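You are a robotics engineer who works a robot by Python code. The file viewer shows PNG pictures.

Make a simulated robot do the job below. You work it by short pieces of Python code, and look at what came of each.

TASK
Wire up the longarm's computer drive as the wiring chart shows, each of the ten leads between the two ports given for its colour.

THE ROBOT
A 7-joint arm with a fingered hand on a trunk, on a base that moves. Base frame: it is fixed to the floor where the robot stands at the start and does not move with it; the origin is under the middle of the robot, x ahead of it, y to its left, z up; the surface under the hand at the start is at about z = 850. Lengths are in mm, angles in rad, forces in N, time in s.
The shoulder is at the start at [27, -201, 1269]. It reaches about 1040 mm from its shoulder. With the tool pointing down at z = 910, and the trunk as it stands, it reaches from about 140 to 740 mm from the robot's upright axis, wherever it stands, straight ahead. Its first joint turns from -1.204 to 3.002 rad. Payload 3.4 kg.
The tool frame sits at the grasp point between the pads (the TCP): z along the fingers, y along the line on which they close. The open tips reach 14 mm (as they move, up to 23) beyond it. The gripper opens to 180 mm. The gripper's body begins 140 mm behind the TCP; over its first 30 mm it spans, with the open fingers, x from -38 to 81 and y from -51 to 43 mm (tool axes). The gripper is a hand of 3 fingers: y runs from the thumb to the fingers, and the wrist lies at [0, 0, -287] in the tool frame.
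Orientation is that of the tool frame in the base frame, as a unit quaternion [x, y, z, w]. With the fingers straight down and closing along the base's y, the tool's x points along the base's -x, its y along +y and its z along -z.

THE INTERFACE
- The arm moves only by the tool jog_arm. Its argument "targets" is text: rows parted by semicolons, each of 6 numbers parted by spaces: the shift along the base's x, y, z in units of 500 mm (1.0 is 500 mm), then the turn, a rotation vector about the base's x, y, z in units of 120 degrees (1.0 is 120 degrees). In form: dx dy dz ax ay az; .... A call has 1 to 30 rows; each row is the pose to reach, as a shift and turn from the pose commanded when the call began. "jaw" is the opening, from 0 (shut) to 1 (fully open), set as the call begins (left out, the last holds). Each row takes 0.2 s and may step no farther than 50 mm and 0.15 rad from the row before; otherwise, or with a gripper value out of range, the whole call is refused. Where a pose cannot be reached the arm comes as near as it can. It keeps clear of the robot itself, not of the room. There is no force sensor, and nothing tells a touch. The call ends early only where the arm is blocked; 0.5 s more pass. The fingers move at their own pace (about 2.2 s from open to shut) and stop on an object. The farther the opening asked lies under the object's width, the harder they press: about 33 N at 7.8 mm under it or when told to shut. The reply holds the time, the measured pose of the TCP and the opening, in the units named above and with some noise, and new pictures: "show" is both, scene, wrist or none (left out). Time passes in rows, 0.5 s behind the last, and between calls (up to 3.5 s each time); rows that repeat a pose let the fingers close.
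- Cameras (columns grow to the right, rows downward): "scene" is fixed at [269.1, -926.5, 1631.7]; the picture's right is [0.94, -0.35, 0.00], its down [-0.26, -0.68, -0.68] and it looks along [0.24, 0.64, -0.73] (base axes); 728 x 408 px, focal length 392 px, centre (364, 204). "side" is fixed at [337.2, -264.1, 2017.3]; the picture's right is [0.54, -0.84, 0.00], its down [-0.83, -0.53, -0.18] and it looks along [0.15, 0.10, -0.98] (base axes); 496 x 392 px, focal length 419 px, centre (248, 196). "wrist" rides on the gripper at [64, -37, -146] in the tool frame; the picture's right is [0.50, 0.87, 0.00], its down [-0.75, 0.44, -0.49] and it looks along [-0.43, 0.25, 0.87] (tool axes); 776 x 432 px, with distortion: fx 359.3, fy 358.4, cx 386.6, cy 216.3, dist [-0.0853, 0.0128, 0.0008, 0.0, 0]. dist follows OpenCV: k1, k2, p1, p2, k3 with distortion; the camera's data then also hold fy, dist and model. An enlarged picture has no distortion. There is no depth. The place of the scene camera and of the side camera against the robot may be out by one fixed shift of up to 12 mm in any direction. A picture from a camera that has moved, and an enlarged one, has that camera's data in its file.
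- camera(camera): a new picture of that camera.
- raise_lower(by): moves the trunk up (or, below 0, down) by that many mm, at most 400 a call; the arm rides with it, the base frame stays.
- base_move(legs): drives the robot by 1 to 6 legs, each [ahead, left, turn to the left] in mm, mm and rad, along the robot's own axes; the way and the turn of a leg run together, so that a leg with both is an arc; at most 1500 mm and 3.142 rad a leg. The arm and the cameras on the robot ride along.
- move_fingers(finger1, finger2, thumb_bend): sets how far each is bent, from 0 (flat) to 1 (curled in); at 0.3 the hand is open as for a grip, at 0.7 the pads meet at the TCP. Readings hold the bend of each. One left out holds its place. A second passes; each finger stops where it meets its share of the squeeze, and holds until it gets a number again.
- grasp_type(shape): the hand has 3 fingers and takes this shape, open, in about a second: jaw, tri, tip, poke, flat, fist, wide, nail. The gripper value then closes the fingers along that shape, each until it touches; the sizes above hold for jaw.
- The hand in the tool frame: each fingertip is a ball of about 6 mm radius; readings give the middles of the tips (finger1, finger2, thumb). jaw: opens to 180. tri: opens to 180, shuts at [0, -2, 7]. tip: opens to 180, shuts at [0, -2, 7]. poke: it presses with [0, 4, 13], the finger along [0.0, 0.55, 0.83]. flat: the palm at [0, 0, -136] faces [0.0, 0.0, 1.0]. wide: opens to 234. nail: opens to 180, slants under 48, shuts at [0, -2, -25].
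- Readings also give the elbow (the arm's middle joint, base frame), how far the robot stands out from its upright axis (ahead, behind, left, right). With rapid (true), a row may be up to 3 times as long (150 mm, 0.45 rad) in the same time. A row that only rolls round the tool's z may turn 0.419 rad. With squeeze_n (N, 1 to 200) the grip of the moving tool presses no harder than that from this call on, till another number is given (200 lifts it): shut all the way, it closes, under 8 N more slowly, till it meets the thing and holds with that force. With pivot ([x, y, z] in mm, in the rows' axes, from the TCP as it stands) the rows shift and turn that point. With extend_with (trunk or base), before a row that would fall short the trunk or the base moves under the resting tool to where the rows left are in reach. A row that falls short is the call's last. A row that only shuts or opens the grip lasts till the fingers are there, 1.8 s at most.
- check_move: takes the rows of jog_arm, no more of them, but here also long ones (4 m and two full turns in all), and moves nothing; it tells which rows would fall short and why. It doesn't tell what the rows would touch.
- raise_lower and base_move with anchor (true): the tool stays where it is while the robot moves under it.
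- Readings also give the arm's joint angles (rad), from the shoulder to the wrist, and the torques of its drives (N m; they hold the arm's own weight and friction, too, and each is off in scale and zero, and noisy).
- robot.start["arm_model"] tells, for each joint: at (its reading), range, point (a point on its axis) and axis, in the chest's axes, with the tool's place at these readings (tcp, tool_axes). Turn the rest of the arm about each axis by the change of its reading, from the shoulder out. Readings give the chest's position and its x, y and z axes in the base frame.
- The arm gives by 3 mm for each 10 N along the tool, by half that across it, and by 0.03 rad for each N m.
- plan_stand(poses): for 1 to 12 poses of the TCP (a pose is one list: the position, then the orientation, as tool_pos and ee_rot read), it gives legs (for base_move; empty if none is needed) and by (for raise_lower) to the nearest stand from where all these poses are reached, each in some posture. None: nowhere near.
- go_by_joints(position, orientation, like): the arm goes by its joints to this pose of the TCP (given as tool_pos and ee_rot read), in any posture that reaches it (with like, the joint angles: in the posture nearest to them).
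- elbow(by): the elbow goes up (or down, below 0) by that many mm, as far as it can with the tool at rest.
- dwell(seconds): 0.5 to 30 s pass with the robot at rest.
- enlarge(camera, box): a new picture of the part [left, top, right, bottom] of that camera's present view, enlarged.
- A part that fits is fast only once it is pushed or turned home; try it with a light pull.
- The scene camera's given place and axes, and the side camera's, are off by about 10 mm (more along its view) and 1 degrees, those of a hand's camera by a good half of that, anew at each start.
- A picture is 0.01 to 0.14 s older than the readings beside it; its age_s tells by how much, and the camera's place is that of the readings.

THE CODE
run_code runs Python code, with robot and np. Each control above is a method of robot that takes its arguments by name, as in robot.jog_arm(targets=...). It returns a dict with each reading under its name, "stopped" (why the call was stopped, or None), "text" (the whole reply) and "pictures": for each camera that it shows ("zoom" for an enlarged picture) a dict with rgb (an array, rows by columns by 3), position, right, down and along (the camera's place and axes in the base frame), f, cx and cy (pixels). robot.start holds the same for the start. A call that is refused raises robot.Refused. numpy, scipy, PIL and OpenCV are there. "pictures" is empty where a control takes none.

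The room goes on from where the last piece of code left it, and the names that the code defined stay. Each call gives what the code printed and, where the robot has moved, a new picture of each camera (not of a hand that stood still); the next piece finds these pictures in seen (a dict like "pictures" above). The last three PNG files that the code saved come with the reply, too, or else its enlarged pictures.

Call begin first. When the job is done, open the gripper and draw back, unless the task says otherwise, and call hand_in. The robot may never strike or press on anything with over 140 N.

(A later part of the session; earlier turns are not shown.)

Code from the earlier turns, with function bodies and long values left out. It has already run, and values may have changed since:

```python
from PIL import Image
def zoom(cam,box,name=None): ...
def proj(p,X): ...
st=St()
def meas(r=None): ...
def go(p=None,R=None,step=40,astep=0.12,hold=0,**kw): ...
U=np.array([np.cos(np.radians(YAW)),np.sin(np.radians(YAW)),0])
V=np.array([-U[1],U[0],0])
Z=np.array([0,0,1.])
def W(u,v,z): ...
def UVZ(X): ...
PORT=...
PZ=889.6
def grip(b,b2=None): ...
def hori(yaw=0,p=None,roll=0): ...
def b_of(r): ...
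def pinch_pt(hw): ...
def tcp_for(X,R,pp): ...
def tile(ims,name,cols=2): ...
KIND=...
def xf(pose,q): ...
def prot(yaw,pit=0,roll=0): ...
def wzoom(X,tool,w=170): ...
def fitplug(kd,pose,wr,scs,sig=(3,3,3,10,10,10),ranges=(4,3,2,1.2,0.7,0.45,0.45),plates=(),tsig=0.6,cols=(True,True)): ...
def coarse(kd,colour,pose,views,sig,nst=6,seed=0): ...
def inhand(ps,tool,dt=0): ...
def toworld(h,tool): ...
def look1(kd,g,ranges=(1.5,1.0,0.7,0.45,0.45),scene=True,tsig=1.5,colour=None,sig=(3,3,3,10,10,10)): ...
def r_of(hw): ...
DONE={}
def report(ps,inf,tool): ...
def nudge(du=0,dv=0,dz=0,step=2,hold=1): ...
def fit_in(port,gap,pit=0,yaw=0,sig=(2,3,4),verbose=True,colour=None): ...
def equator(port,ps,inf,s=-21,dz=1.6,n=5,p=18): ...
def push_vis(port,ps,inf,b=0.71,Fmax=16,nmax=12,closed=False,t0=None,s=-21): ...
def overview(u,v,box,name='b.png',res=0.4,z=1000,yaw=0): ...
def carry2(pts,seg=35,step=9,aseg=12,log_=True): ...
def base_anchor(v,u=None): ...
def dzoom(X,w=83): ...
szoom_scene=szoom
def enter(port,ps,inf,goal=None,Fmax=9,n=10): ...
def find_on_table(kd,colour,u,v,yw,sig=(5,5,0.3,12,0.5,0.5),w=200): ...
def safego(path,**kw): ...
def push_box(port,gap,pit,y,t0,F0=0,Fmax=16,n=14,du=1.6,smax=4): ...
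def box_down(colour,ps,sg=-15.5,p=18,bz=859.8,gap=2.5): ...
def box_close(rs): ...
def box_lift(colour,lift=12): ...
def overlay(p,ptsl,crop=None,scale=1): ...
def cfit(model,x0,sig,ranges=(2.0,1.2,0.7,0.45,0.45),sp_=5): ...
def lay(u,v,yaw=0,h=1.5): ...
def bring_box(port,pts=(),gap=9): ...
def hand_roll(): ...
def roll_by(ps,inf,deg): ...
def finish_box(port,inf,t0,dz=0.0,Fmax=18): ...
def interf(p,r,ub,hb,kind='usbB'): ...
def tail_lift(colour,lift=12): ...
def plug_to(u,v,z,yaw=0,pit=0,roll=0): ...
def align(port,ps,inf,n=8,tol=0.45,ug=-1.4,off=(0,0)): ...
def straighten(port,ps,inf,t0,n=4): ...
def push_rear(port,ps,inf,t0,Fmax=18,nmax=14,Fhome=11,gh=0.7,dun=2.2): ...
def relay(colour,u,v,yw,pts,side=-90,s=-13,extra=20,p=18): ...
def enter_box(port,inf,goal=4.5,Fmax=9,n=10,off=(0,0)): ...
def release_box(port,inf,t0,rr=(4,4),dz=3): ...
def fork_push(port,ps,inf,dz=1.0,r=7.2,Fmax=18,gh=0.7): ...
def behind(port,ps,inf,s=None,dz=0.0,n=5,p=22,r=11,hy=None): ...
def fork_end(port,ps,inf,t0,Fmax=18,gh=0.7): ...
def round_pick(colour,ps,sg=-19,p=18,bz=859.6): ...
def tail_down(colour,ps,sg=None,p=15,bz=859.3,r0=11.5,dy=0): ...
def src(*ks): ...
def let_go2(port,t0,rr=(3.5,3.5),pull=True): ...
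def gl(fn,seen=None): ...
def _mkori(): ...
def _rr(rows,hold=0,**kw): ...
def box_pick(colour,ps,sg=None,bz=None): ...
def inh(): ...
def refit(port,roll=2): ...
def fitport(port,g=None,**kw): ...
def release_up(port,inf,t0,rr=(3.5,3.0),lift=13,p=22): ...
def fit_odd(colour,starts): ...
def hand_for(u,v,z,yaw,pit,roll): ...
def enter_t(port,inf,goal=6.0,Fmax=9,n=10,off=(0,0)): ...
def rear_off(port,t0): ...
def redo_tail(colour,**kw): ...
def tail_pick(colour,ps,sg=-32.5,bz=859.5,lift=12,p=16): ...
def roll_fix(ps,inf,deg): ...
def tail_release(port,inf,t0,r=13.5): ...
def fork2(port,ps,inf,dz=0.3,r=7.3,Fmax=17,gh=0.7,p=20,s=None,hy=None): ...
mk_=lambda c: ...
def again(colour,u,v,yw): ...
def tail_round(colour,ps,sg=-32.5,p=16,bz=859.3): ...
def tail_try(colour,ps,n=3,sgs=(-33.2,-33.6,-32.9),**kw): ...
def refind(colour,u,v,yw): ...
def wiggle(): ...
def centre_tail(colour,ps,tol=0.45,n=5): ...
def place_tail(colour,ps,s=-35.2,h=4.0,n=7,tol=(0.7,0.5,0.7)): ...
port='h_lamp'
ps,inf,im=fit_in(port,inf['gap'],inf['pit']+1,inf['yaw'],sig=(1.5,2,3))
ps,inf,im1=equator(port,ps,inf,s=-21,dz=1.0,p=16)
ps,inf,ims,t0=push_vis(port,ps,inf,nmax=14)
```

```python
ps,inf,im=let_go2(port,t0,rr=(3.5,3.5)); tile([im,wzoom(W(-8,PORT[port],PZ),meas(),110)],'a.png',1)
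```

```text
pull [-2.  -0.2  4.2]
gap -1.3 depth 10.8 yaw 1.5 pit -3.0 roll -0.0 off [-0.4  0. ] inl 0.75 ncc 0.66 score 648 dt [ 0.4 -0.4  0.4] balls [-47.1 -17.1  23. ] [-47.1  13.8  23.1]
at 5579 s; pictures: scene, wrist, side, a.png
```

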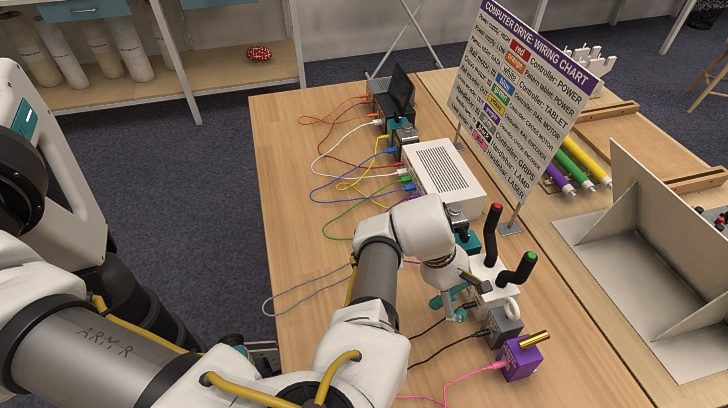

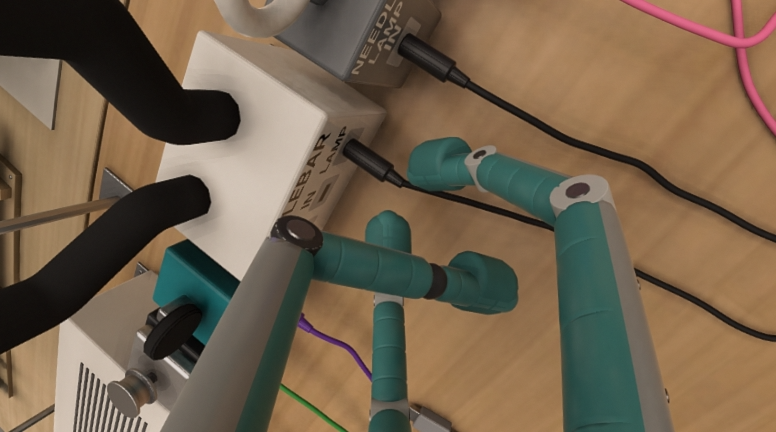

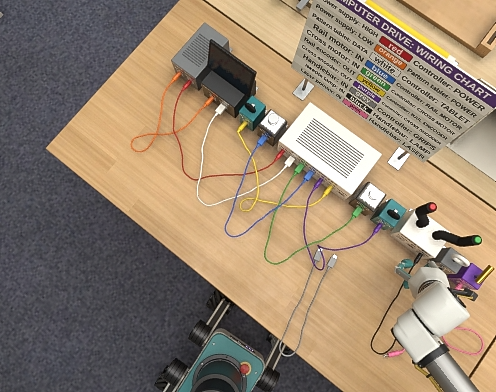

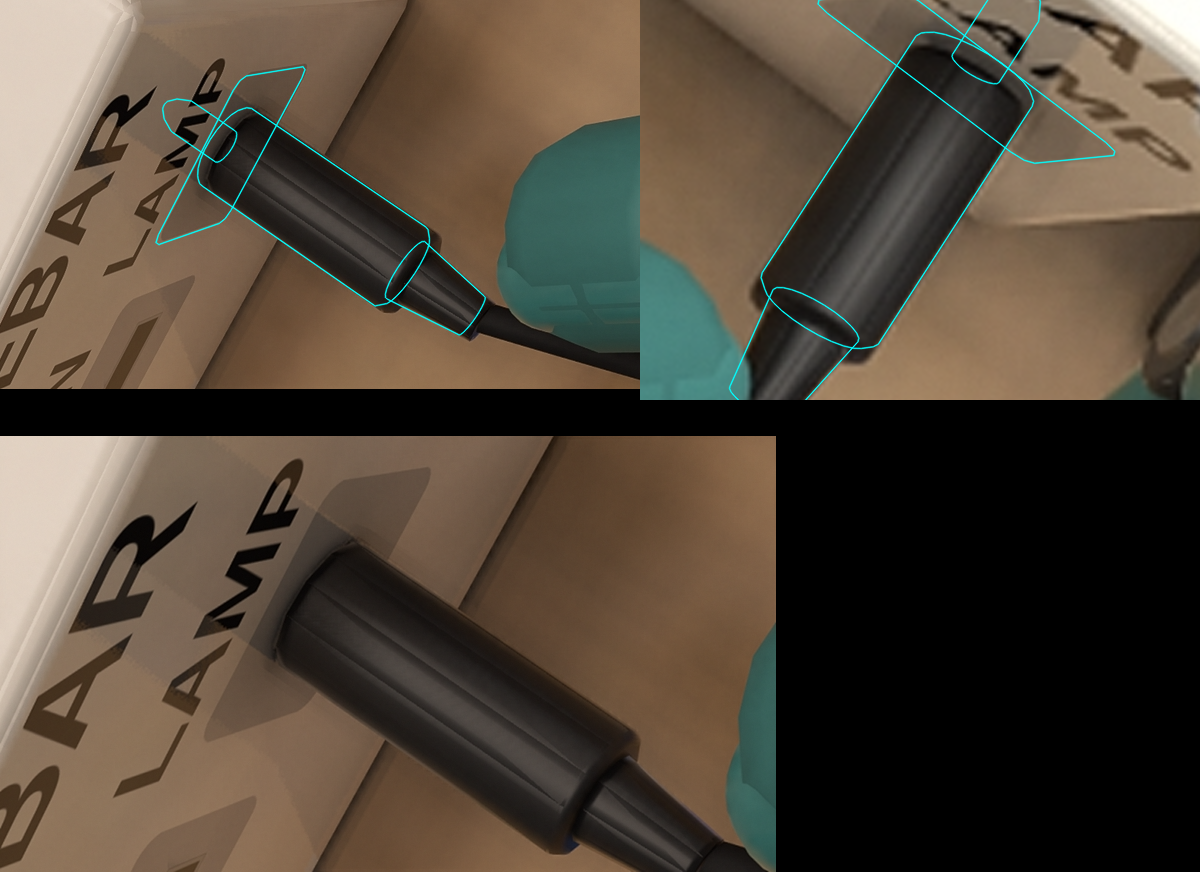

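```python
DONE[port]='black'; go(st.p+Z*50-U*40,step=15)
base_anchor(-400,-705)
overview(-170,-470,(-40,-330,-330,-610),z=1000)
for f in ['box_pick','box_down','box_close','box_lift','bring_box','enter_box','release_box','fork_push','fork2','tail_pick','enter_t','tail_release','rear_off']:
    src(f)
```

```text
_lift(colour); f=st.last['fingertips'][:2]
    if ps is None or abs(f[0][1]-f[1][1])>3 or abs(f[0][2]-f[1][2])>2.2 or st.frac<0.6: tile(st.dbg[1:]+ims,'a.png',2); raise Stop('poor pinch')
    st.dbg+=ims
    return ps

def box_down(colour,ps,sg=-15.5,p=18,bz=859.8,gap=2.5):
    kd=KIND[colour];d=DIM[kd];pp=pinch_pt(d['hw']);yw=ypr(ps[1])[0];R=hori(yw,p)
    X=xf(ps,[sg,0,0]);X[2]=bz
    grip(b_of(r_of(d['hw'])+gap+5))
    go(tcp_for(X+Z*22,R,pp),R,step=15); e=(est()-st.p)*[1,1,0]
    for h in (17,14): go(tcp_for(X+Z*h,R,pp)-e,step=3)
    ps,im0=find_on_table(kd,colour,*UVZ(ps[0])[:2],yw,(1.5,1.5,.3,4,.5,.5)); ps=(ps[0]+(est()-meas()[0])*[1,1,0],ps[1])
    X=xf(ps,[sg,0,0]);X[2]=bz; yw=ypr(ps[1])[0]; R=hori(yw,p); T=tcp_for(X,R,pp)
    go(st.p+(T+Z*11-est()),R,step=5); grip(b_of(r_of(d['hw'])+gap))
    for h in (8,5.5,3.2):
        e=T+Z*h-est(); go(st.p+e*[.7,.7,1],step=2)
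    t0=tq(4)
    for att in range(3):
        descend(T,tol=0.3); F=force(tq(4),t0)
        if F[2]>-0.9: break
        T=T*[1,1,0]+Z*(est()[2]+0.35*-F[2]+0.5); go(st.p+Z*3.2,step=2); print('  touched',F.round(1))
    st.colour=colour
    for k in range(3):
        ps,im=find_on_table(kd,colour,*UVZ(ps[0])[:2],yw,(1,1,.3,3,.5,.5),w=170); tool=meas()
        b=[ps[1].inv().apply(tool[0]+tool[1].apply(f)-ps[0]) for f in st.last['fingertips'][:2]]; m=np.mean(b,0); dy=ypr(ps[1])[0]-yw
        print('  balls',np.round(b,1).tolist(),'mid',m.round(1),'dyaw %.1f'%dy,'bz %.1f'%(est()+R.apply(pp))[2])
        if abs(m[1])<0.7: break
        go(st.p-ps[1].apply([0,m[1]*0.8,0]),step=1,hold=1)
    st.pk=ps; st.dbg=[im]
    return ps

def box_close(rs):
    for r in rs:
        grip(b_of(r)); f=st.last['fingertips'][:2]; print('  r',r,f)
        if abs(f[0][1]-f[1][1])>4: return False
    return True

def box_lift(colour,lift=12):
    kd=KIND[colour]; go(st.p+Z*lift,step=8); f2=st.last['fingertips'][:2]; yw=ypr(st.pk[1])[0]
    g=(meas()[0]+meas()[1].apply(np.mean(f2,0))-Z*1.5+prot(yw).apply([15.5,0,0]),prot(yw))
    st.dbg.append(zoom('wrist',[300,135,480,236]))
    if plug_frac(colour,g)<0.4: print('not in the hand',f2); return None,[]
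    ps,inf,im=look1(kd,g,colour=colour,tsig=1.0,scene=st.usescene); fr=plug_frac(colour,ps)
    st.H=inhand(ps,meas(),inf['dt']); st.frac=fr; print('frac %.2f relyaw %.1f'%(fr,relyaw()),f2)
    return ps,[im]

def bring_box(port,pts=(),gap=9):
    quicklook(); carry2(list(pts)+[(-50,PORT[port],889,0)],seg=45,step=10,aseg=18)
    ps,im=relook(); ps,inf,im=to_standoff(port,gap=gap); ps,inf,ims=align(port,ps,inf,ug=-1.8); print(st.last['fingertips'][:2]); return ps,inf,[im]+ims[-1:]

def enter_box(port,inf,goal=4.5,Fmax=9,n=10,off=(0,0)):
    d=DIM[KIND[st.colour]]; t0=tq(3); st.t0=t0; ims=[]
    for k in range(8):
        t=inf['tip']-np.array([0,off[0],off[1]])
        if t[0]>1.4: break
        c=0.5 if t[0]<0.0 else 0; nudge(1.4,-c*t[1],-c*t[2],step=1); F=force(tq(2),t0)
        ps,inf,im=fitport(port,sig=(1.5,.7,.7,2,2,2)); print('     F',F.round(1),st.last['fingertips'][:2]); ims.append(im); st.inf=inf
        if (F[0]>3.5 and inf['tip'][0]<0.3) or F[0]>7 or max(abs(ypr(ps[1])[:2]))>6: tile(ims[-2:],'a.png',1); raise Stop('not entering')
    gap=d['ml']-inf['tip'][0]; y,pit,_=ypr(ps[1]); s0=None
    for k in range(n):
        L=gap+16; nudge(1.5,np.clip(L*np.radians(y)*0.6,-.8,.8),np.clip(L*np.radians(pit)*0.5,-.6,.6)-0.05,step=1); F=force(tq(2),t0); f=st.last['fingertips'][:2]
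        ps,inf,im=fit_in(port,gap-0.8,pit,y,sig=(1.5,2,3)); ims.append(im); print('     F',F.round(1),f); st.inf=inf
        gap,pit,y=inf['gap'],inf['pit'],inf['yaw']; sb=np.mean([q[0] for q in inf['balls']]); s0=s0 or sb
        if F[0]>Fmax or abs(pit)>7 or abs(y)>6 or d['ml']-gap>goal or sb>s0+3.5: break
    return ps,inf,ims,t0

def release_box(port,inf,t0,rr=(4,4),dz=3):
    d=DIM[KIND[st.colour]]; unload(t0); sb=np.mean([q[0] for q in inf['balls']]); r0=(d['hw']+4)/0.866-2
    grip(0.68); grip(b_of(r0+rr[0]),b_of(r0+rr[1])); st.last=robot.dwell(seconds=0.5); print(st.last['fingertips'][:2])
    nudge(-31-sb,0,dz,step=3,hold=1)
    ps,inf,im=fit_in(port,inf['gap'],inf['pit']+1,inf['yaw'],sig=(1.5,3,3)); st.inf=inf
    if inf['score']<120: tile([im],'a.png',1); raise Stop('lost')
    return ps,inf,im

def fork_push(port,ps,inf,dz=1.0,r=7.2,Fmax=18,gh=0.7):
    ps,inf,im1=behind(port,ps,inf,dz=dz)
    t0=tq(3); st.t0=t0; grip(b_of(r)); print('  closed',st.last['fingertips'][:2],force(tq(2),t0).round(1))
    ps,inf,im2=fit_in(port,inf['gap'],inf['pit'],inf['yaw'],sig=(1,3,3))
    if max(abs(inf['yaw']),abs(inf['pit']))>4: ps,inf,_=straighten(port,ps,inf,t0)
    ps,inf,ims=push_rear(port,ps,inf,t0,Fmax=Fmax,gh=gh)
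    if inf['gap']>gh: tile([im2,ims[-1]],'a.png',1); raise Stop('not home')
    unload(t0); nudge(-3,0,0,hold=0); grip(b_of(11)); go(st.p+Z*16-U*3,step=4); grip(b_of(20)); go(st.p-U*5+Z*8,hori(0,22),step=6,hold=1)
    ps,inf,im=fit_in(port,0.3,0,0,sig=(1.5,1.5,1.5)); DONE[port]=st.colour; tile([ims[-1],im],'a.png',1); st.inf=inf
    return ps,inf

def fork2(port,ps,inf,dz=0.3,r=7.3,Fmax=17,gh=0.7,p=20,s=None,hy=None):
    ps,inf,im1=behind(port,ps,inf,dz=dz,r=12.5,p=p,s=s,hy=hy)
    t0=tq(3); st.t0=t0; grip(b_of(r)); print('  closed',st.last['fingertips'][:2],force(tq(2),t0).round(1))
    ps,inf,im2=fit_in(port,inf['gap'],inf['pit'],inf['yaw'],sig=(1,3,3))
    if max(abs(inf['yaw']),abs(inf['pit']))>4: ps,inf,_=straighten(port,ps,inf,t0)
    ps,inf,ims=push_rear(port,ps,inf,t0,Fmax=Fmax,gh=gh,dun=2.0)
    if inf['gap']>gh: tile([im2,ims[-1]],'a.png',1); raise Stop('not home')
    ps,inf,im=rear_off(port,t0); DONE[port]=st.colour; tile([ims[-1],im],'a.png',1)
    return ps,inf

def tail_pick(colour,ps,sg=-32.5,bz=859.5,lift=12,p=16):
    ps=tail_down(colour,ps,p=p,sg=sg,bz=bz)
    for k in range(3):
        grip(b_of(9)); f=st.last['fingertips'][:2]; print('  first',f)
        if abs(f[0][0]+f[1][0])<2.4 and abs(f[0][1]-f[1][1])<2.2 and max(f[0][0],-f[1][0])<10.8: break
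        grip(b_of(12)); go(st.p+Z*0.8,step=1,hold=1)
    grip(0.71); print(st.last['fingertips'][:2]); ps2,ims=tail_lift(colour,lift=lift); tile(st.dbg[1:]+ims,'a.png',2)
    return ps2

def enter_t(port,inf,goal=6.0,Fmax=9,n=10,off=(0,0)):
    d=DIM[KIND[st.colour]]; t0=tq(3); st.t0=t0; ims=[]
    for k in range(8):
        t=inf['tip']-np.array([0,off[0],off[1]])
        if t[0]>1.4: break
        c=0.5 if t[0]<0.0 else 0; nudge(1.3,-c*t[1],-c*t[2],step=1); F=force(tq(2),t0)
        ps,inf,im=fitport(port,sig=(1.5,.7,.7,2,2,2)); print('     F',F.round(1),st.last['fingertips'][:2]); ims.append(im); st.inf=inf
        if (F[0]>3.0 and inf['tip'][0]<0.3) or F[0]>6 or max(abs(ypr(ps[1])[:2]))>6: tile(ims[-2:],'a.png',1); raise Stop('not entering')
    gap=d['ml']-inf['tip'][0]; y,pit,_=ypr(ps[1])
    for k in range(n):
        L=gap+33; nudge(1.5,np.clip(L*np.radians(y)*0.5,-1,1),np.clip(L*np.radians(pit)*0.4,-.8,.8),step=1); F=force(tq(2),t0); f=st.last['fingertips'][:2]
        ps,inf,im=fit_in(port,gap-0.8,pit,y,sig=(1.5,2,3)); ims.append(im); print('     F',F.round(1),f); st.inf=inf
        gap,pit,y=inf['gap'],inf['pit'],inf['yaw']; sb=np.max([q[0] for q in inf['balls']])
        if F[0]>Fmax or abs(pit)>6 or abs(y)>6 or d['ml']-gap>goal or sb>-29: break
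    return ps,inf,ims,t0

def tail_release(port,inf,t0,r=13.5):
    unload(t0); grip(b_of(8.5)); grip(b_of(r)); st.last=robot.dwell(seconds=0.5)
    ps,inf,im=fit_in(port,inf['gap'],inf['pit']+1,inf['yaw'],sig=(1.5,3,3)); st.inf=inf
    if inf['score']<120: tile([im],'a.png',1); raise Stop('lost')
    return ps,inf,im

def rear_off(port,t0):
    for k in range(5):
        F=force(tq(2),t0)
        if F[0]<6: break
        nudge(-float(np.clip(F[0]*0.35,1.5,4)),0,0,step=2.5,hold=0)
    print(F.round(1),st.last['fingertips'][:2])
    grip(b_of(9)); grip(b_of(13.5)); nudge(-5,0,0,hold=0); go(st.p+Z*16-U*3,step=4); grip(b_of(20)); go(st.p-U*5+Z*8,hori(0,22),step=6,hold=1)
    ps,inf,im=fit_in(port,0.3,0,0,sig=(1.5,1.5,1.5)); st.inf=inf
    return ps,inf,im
at 5588 s; pictures: scene, wrist, side, b.png
```

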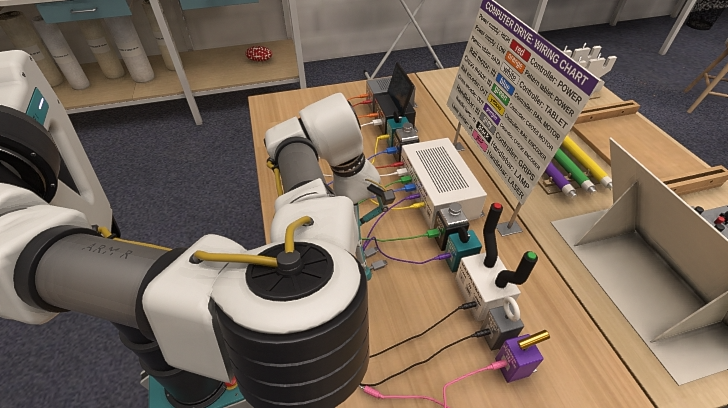

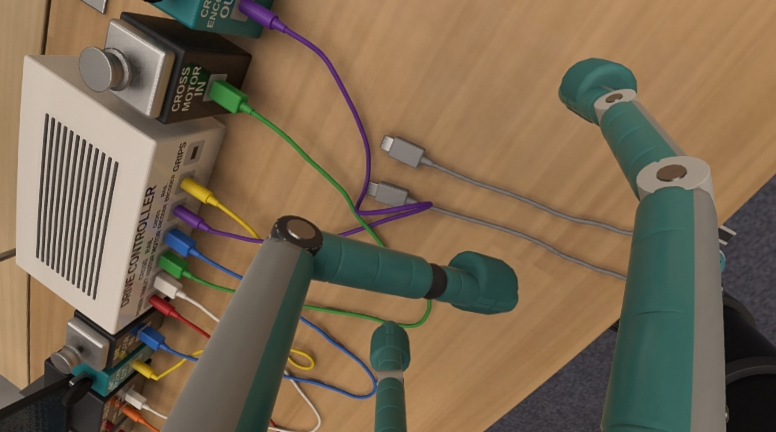

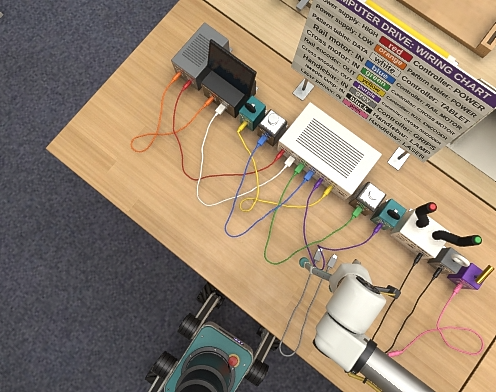

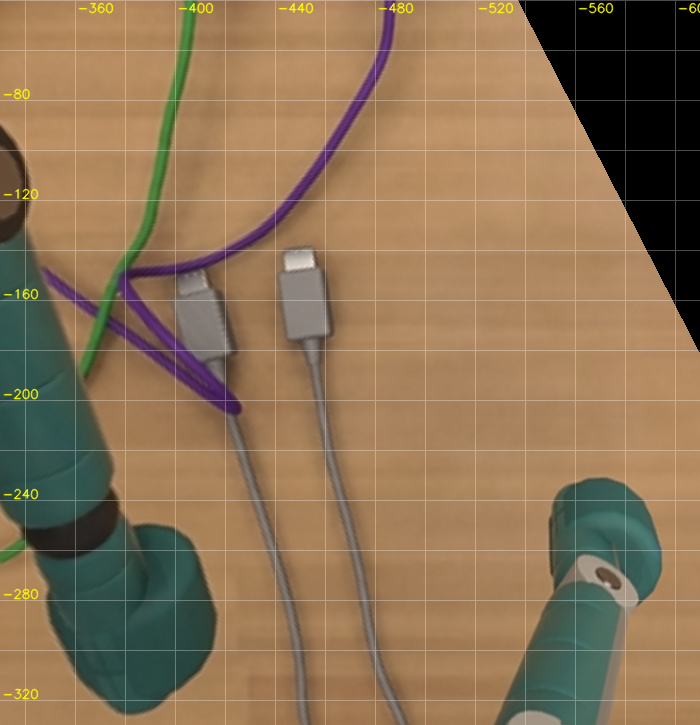

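```python
def ray_of(c,px,py):
    d=np.array(c['along'])+np.array(c['right'])*(px-c['cx'])/c['f']+np.array(c['down'])*(py-c['cy'])/c['f']; return np.array(c['position']),d/np.linalg.norm(d)
tool=meas(); w=wzoom(W(-170,-410,870),tool,300)
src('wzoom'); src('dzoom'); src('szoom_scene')
s=dzoom(W(-170,-410,880),60) if False else None
z1=robot.enlarge(camera='side',box=[285,225,355,280])['pictures']['zoom']; z2=robot.enlarge(camera='scene',box=[340,210,430,285])['pictures']['zoom']
print(w['rgb'].shape,z1['rgb'].shape,z2['rgb'].shape)
tile([w['rgb'],z1['rgb'],z2['rgb']],'a.png',2)
```

```text
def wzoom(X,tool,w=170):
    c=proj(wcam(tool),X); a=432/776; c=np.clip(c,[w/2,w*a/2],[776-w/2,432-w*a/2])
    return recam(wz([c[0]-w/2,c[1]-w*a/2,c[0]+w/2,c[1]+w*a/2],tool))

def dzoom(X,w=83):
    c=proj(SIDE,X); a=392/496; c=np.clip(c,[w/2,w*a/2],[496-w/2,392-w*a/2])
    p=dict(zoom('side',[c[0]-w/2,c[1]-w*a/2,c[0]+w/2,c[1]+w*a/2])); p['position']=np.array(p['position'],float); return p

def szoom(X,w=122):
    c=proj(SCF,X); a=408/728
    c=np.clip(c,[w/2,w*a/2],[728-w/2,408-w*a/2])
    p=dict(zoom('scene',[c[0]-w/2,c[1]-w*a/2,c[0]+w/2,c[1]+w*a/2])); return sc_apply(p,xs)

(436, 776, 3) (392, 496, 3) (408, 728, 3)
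at 5588 s; pictures: a.png
```

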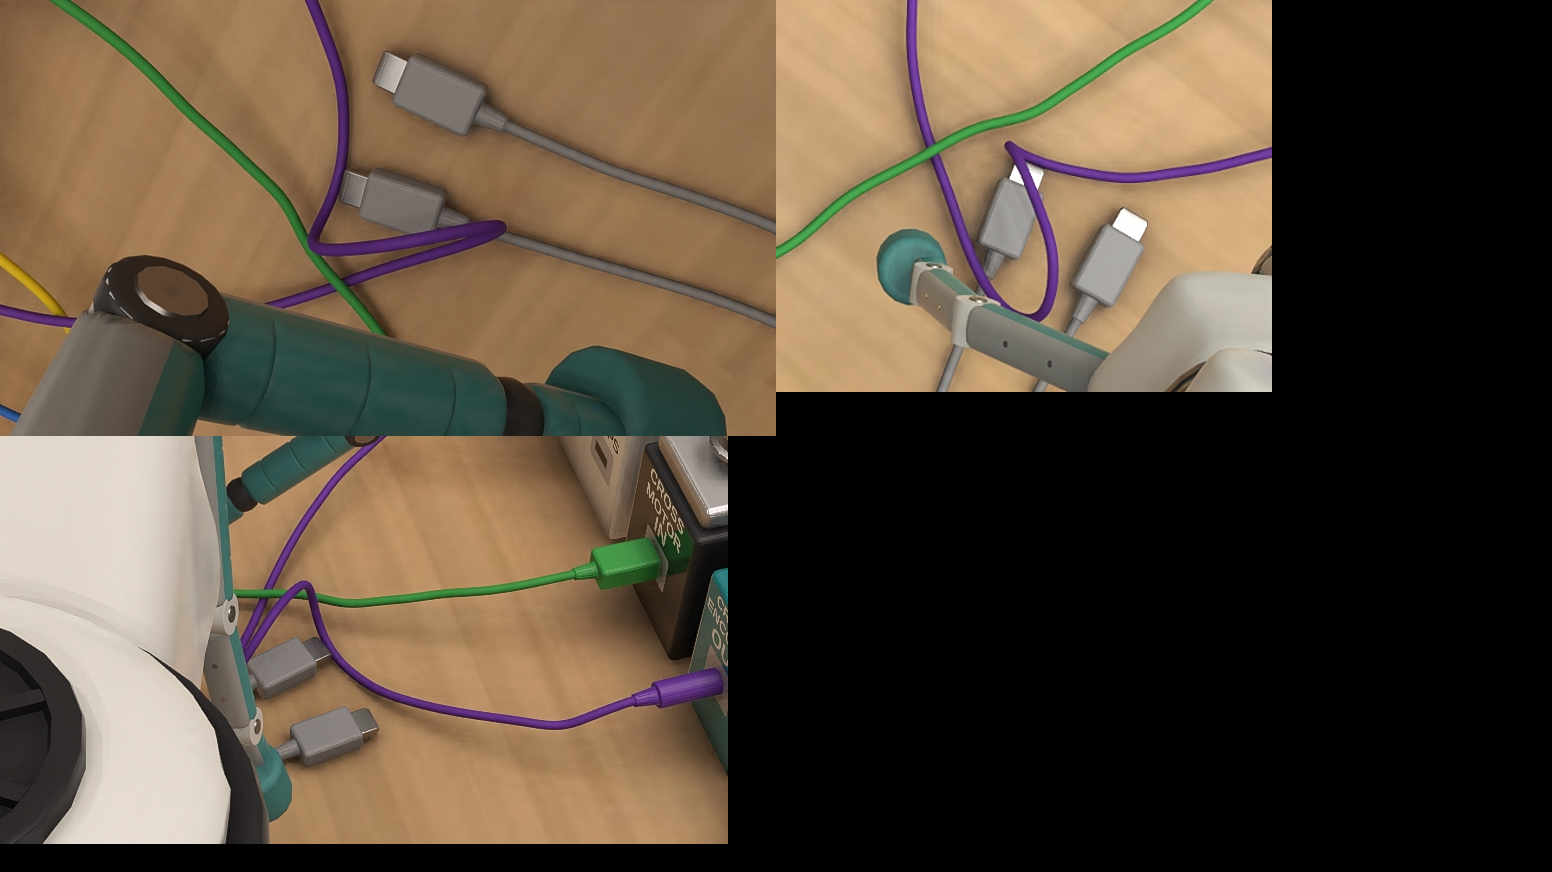

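```python
def tri_(rs):
    A=np.zeros((3,3));b=np.zeros(3)
    for p,d in rs: M=np.eye(3)-np.outer(d,d);A+=M;b+=M@p
    return np.linalg.solve(A,b)
z1=dzoom(W(-170,-410,880),70); 
print(proj(z1,W(-160,-452,856)),proj(w,W(-160,-452,856)))
Image.fromarray(z1['rgb']).save('a.png')
zz=robot.enlarge(camera='side',box=[285,225,355,280])['pictures']['zoom']
for nm,a,b in (('tip',(503,228),(1040-776,318)),('bend',(313,245),(1008-776,146)),('G2 front',(385,70),(1135-776,215))):
    print(nm,UVZ(tri_([ray_of(w,*a),ray_of(zz,*b)])).round(0))
```

```text
[340.5  246.49] [433.84  92.03]
tip [-195. -443.  914.]
bend [-150. -397.  893.]
G2 front [-138. -453.  872.]
at 5588 s; pictures: a.png
```

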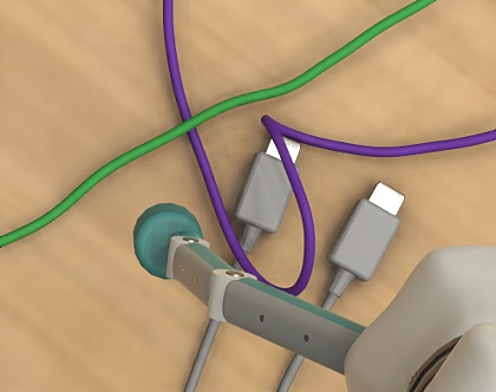

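```python
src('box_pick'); print(KIND)
port='h_in'
safego([(W(-165,-470,960),hori(5,18))]); grip(b_of(30))
ps,im=find_on_table('usbA','grey',-148,-451,5,(5,5,.3,8,.5,.5),w=160)
tile([im,wzoom(W(-165,-440,860),meas(),400)],'a.png',2)
```

```text
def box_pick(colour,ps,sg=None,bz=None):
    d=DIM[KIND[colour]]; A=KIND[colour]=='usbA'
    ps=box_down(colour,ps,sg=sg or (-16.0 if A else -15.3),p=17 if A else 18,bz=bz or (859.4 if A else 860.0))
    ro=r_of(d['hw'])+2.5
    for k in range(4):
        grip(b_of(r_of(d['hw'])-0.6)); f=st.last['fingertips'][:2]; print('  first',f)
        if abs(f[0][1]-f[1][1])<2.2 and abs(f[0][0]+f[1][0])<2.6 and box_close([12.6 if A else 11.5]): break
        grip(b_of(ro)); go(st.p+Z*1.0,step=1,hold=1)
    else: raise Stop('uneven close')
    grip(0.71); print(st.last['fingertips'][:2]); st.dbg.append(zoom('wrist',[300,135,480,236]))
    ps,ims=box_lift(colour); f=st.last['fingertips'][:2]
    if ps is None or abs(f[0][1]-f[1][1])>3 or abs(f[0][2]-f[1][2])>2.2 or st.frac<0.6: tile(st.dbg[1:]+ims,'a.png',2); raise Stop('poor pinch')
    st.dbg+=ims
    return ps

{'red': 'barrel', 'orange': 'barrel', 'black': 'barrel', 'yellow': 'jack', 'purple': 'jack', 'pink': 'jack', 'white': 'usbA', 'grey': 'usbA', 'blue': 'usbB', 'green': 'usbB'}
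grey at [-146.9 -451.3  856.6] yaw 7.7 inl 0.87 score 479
at 5590 s; pictures: scene, wrist, side, a.png
```

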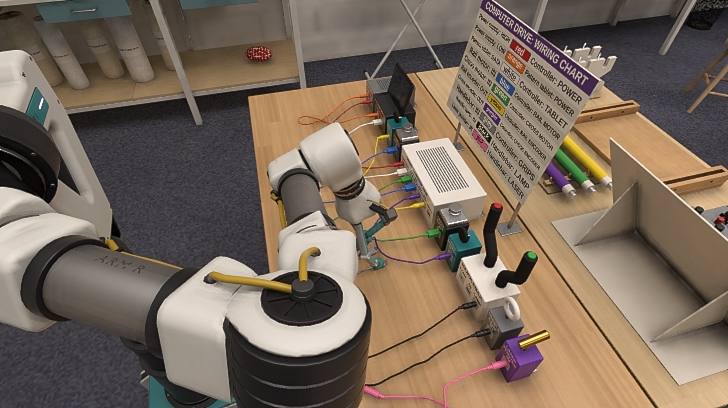

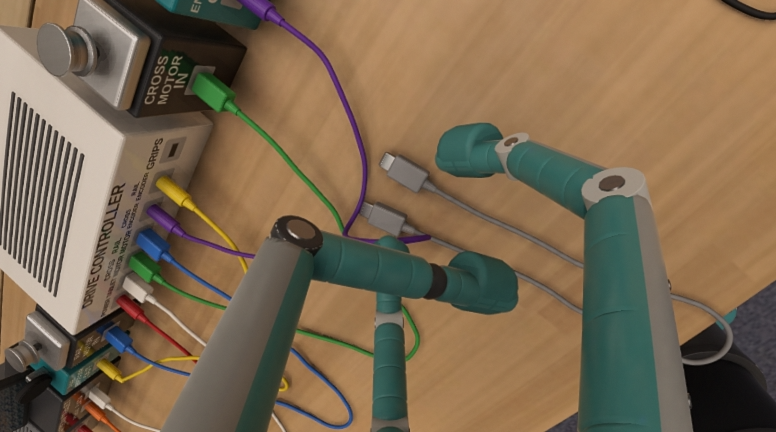

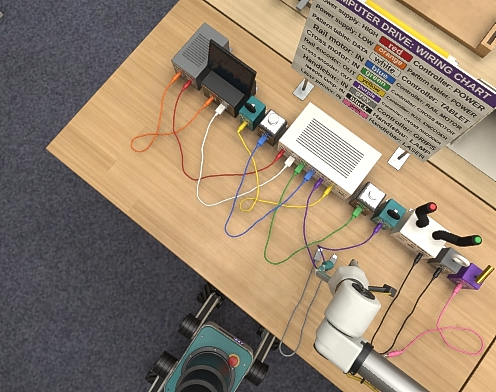

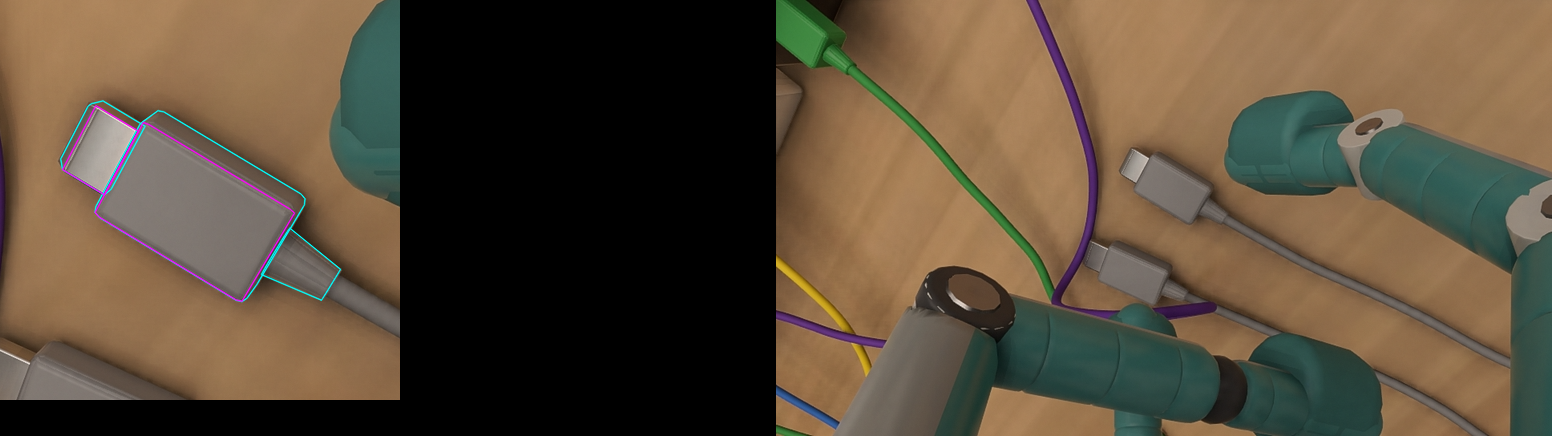

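```python
print(UVZ(meas()[0]).round(0),[UVZ(meas()[0]+meas()[1].apply(f)).round(0) for f in st.last['fingertips']])
z2=robot.enlarge(camera='scene',box=[330,205,430,290])['pictures']['zoom']
tile([zoom('wrist',[320,190,470,274]),dzoom(W(-170,-410,880),70),z2],'a.png',2)
```

```text
[-164. -472.  962.] [array([-173., -501.,  950.]), array([-178., -445.,  951.]), array([-227., -477.,  982.])]
at 5590 s; pictures: a.png
```

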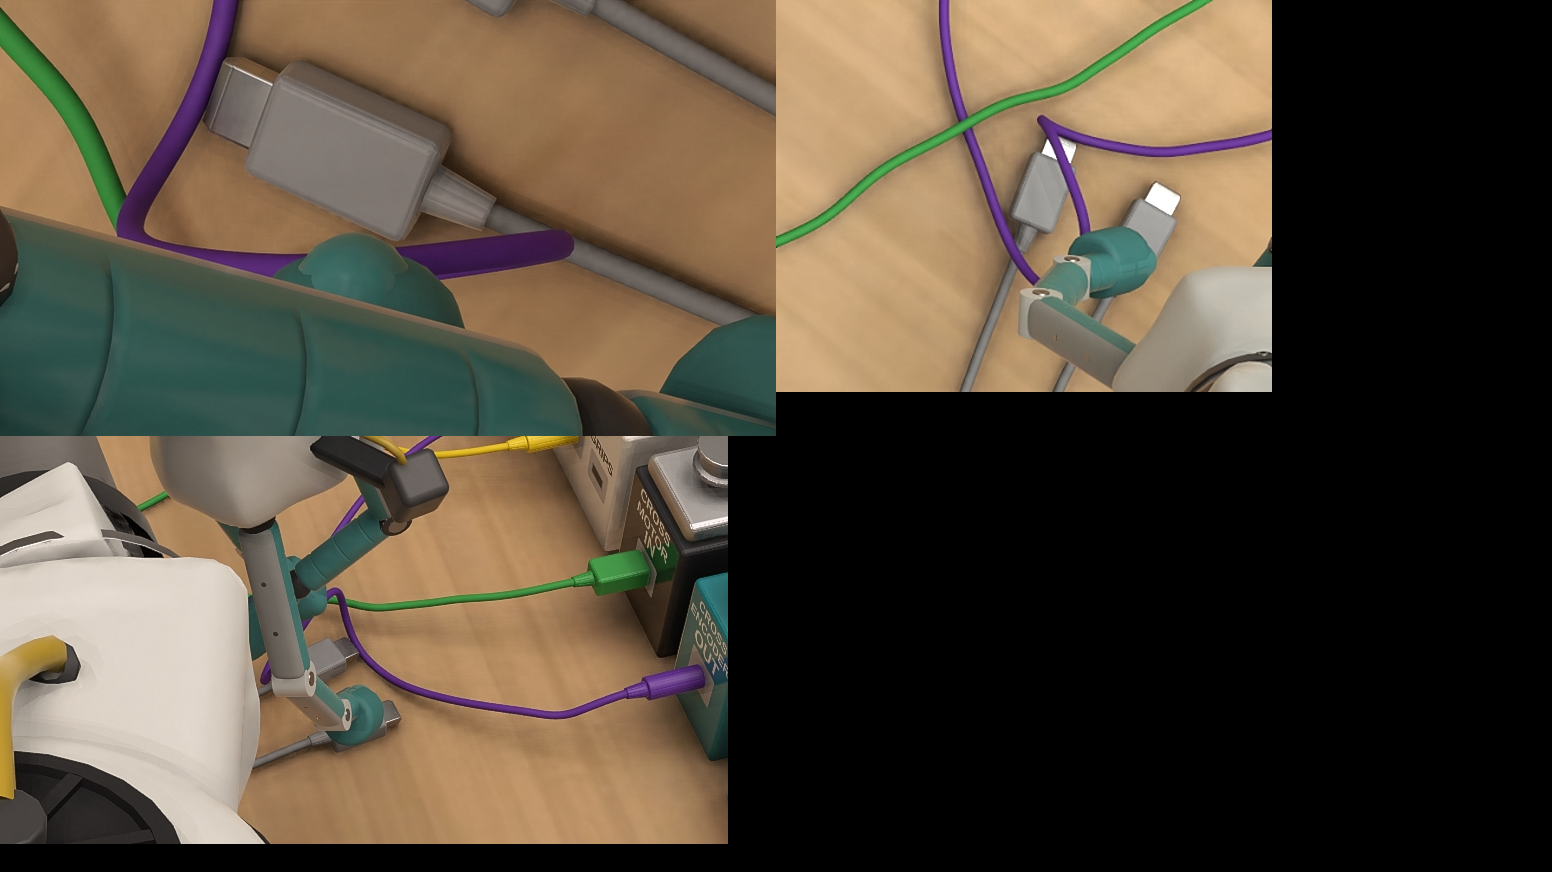

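```python
grip(b_of(22)); R=hori(7.7,17); pp=pinch_pt(8.87)
go(tcp_for(W(-160,-482,930),R,pp),R,step=15); go(tcp_for(W(-160,-482,884),R,pp),R,step=12)
ps=box_pick('grey',ps); tile(st.dbg,'a.png',2); inh()
```

```text
grey at [-147.2 -451.5  856.8] yaw 7.5 inl 0.91 score 444
grey at [-148.2 -450.9  856. ] yaw 7.7 inl 0.82 score 436
  balls [[-17.2, -16.9, 2.4], [-17.2, 16.4, 2.9]] mid [-17.2  -0.3   2.6] dyaw 0.2 bz 859.4
  first [[15.6, 9.0, 6.8], [-15.1, 8.9, 7.1]]
  r 12.6 [[12.9, 6.1, 7.1], [-12.7, 6.3, 8.2]]
[[13.4, 3.5, 9.0], [-13.8, 3.3, 9.6]]
plug [-140.6 -450.4  867.8] ypr [ 9.8 10.6 -7.1] inl 0.49 balls [-17.1 -16.4   4.3] [-15.7  10.7   6.8]
frac 0.93 relyaw 2.3 [[13.4, 3.5, 9.0], [-13.8, 3.3, 9.6]]
plug [-141. -449.  867.] [ 9.8 10.6 -7.1] H [ -3.1 -12.2  16.9] [[13.4, 3.5, 9.0], [-13.8, 3.3, 9.6]] [276.5, -754.9, 1293.3]
at 5608 s; pictures: scene, wrist, side, a.png
```

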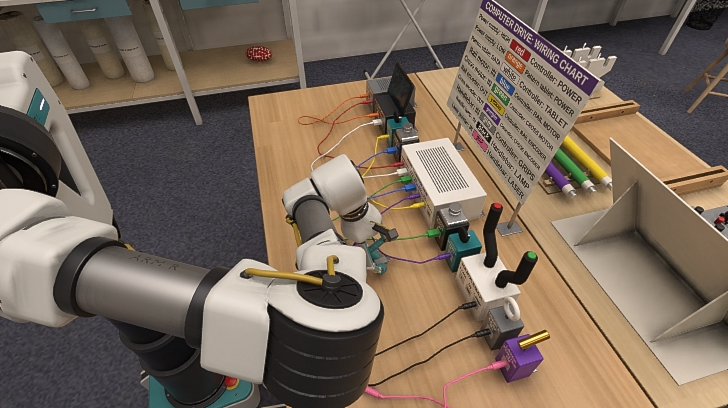

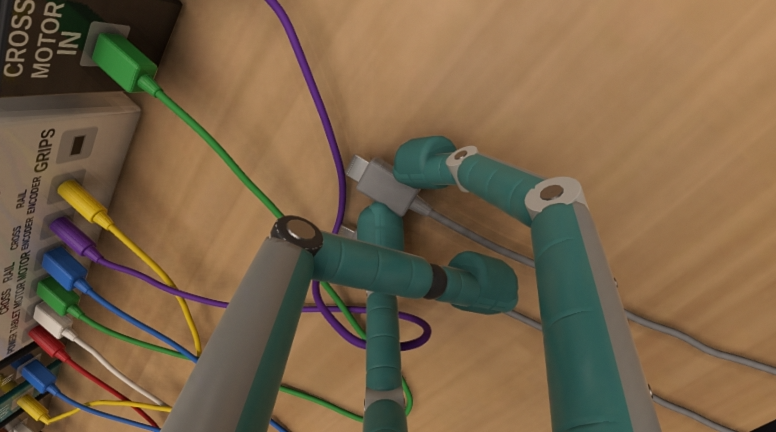

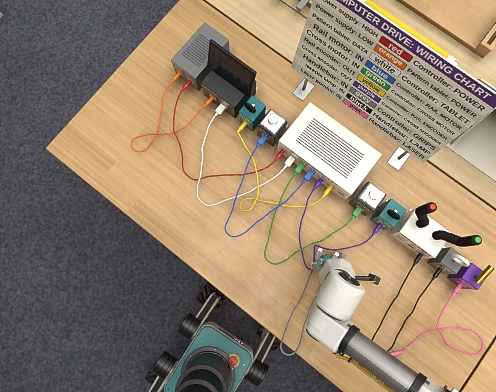

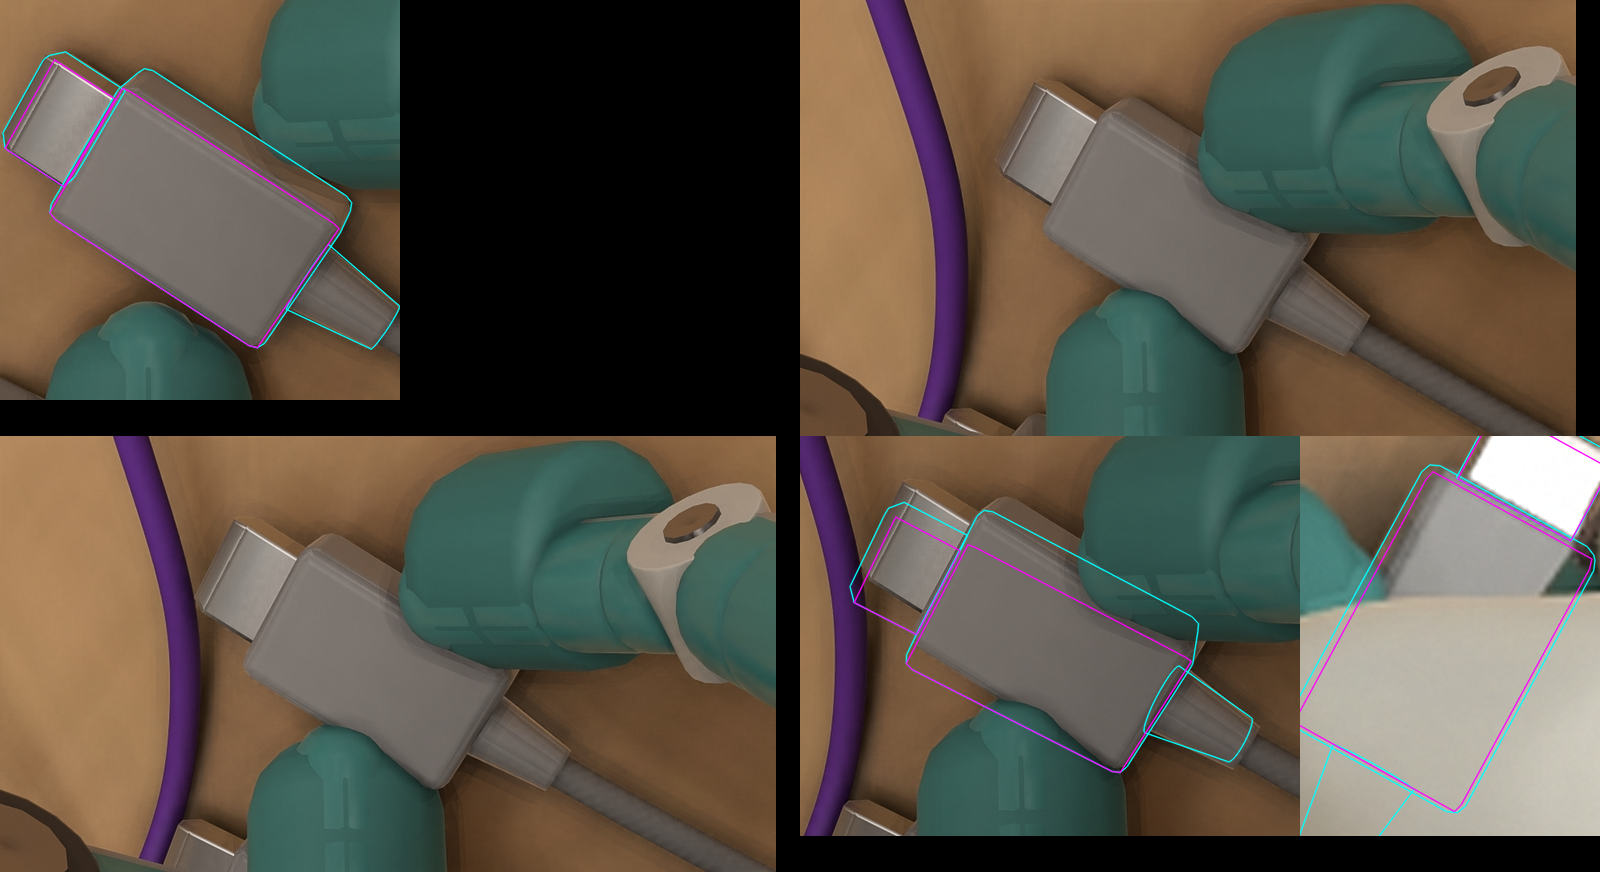

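```python
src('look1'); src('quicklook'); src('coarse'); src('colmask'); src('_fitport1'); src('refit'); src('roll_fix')
g=(st.pk[0]+Z*11+U*1.5,st.pk[1])
ps,inf,im=look1('usbA',g,scene=False,tsig=1.0); st.H=inhand(ps,meas(),inf['dt']); tile([im],'a.png',1); inh()
```

```text
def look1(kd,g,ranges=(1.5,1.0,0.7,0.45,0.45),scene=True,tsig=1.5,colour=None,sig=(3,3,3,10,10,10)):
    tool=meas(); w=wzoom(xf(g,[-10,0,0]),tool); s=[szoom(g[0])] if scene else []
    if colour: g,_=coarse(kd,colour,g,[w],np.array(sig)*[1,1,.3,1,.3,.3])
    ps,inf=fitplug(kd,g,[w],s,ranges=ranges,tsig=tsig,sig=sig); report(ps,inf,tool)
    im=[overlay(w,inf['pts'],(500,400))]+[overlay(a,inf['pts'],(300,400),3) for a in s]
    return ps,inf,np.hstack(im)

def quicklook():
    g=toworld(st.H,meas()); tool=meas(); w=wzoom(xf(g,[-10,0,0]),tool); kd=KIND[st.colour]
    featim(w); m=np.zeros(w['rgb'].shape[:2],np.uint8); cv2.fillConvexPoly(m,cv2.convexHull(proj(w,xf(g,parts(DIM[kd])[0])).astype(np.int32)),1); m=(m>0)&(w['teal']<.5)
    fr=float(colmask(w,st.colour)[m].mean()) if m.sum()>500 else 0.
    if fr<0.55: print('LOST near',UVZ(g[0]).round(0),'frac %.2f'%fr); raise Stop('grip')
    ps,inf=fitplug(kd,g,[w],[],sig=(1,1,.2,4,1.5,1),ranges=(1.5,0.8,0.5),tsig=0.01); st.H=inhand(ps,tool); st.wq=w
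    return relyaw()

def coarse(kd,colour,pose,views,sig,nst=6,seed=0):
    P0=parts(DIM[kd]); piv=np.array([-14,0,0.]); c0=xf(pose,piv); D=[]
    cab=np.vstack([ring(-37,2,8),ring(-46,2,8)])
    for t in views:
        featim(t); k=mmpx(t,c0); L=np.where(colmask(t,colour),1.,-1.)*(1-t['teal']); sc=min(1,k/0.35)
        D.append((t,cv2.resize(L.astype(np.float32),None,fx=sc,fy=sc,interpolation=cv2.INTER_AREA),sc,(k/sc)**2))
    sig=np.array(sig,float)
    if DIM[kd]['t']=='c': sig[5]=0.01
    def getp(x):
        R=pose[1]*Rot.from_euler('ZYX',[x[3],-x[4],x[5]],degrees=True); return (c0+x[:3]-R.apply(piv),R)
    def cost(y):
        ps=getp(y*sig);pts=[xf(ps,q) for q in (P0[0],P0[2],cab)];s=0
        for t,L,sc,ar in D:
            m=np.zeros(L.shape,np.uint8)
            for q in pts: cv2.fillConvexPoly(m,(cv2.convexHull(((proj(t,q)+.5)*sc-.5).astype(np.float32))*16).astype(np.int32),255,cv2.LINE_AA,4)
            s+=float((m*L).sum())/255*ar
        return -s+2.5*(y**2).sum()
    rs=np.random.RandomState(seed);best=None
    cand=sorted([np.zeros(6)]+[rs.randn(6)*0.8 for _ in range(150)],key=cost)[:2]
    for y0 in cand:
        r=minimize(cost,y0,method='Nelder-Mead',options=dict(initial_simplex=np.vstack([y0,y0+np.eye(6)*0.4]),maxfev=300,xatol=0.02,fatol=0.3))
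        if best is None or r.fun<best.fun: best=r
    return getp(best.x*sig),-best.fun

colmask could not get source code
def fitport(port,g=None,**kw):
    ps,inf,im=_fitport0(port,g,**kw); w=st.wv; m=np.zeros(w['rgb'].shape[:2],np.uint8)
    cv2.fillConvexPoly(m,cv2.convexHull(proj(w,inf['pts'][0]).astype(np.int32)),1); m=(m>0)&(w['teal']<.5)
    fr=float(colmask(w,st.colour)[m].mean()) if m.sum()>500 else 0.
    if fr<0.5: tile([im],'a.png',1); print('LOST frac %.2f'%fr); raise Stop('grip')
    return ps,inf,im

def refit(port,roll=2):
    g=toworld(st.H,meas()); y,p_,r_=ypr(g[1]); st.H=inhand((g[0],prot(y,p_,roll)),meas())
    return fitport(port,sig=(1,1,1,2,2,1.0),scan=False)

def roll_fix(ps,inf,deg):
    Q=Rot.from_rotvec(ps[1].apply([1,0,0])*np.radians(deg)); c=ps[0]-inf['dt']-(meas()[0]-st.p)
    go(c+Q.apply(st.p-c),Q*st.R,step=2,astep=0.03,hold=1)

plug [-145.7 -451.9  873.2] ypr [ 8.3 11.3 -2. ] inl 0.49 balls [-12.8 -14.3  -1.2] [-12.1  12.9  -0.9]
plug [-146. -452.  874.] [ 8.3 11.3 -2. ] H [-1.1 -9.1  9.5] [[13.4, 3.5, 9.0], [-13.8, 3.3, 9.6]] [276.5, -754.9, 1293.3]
at 5608 s; pictures: a.png
```

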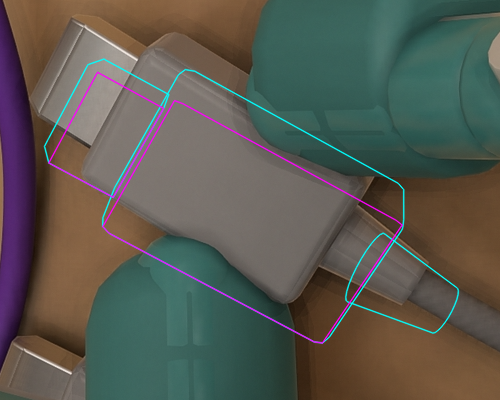

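```python
def fit_from_balls(colour,s=-17,h=2.5,pit=0,sig=(2,1.5,1,3,2,1)):
    kd=KIND[colour]; tool=meas(); f=np.mean(st.last['fingertips'][:2],0); c=tool[0]+tool[1].apply(f)
    a=-tool[1].apply([0,1,0]); yw=np.degrees(np.arctan2(a@V,a@U)); R=prot(yw,pit,0); g=(c-R.apply([s,0,h]),R)
    w=wzoom(xf(g,[-10,0,0]),tool); g,sc=coarse(kd,colour,g,[w],(3,2,.3,3,.3,.3))
    ps,inf=fitplug(kd,g,[w],[],ranges=(1.5,1,.7,.45),tsig=0.01,sig=sig); report(ps,inf,tool); st.H=inhand(ps,tool)
    return ps,inf,overlay(w,inf['pts'],(500,400))
ps,inf,im=fit_from_balls('grey'); tile([im],'a.png',1); inh()
```

```text
plug [-140.4 -452.3  867.8] ypr [ 8.3  1.8 -0. ] inl 0.78 balls [-17.3 -13.3   3.1] [-16.6  13.9   2.5]
plug [-140. -452.  868.] [ 8.3  1.8 -0. ] H [ -0.2 -12.2  16.5] [[13.4, 3.5, 9.0], [-13.8, 3.3, 9.6]] [276.5, -754.9, 1293.3]
at 5608 s; pictures: a.png
```

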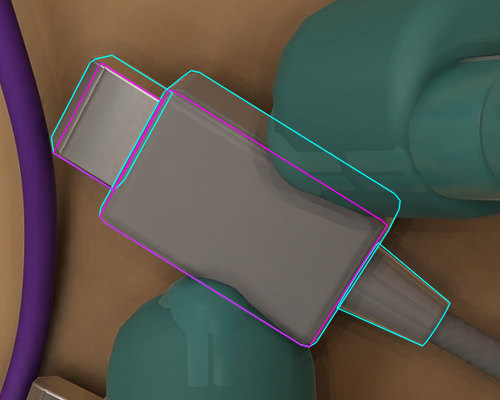

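```python
carry2([(-152,-475,870,6),(-145,-545,876,2),(-95,-587.8,886,0),(-48,-587.8,889,0)],seg=25,step=7,aseg=7); inh()
X=toworld(st.H,meas())[0]
tile([dzoom(X,60),szoom_scene(X),wzoom(X,meas(),300)],'a.png',2)
```

```text
relyaw [0.9, 1.0, 1.0, 0.9, 0.8, 0.6, 0.7, 0.6, 0.6, 0.6]
plug [ -47. -587.  892.] [ 0.4  1.9 -0. ] H [ -0.3 -12.1  17. ] [[13.4, 3.5, 9.0], [-13.8, 3.3, 9.6]] [237.4, -808.1, 1315.1]
at 5620 s; pictures: scene, wrist, side, a.png
```

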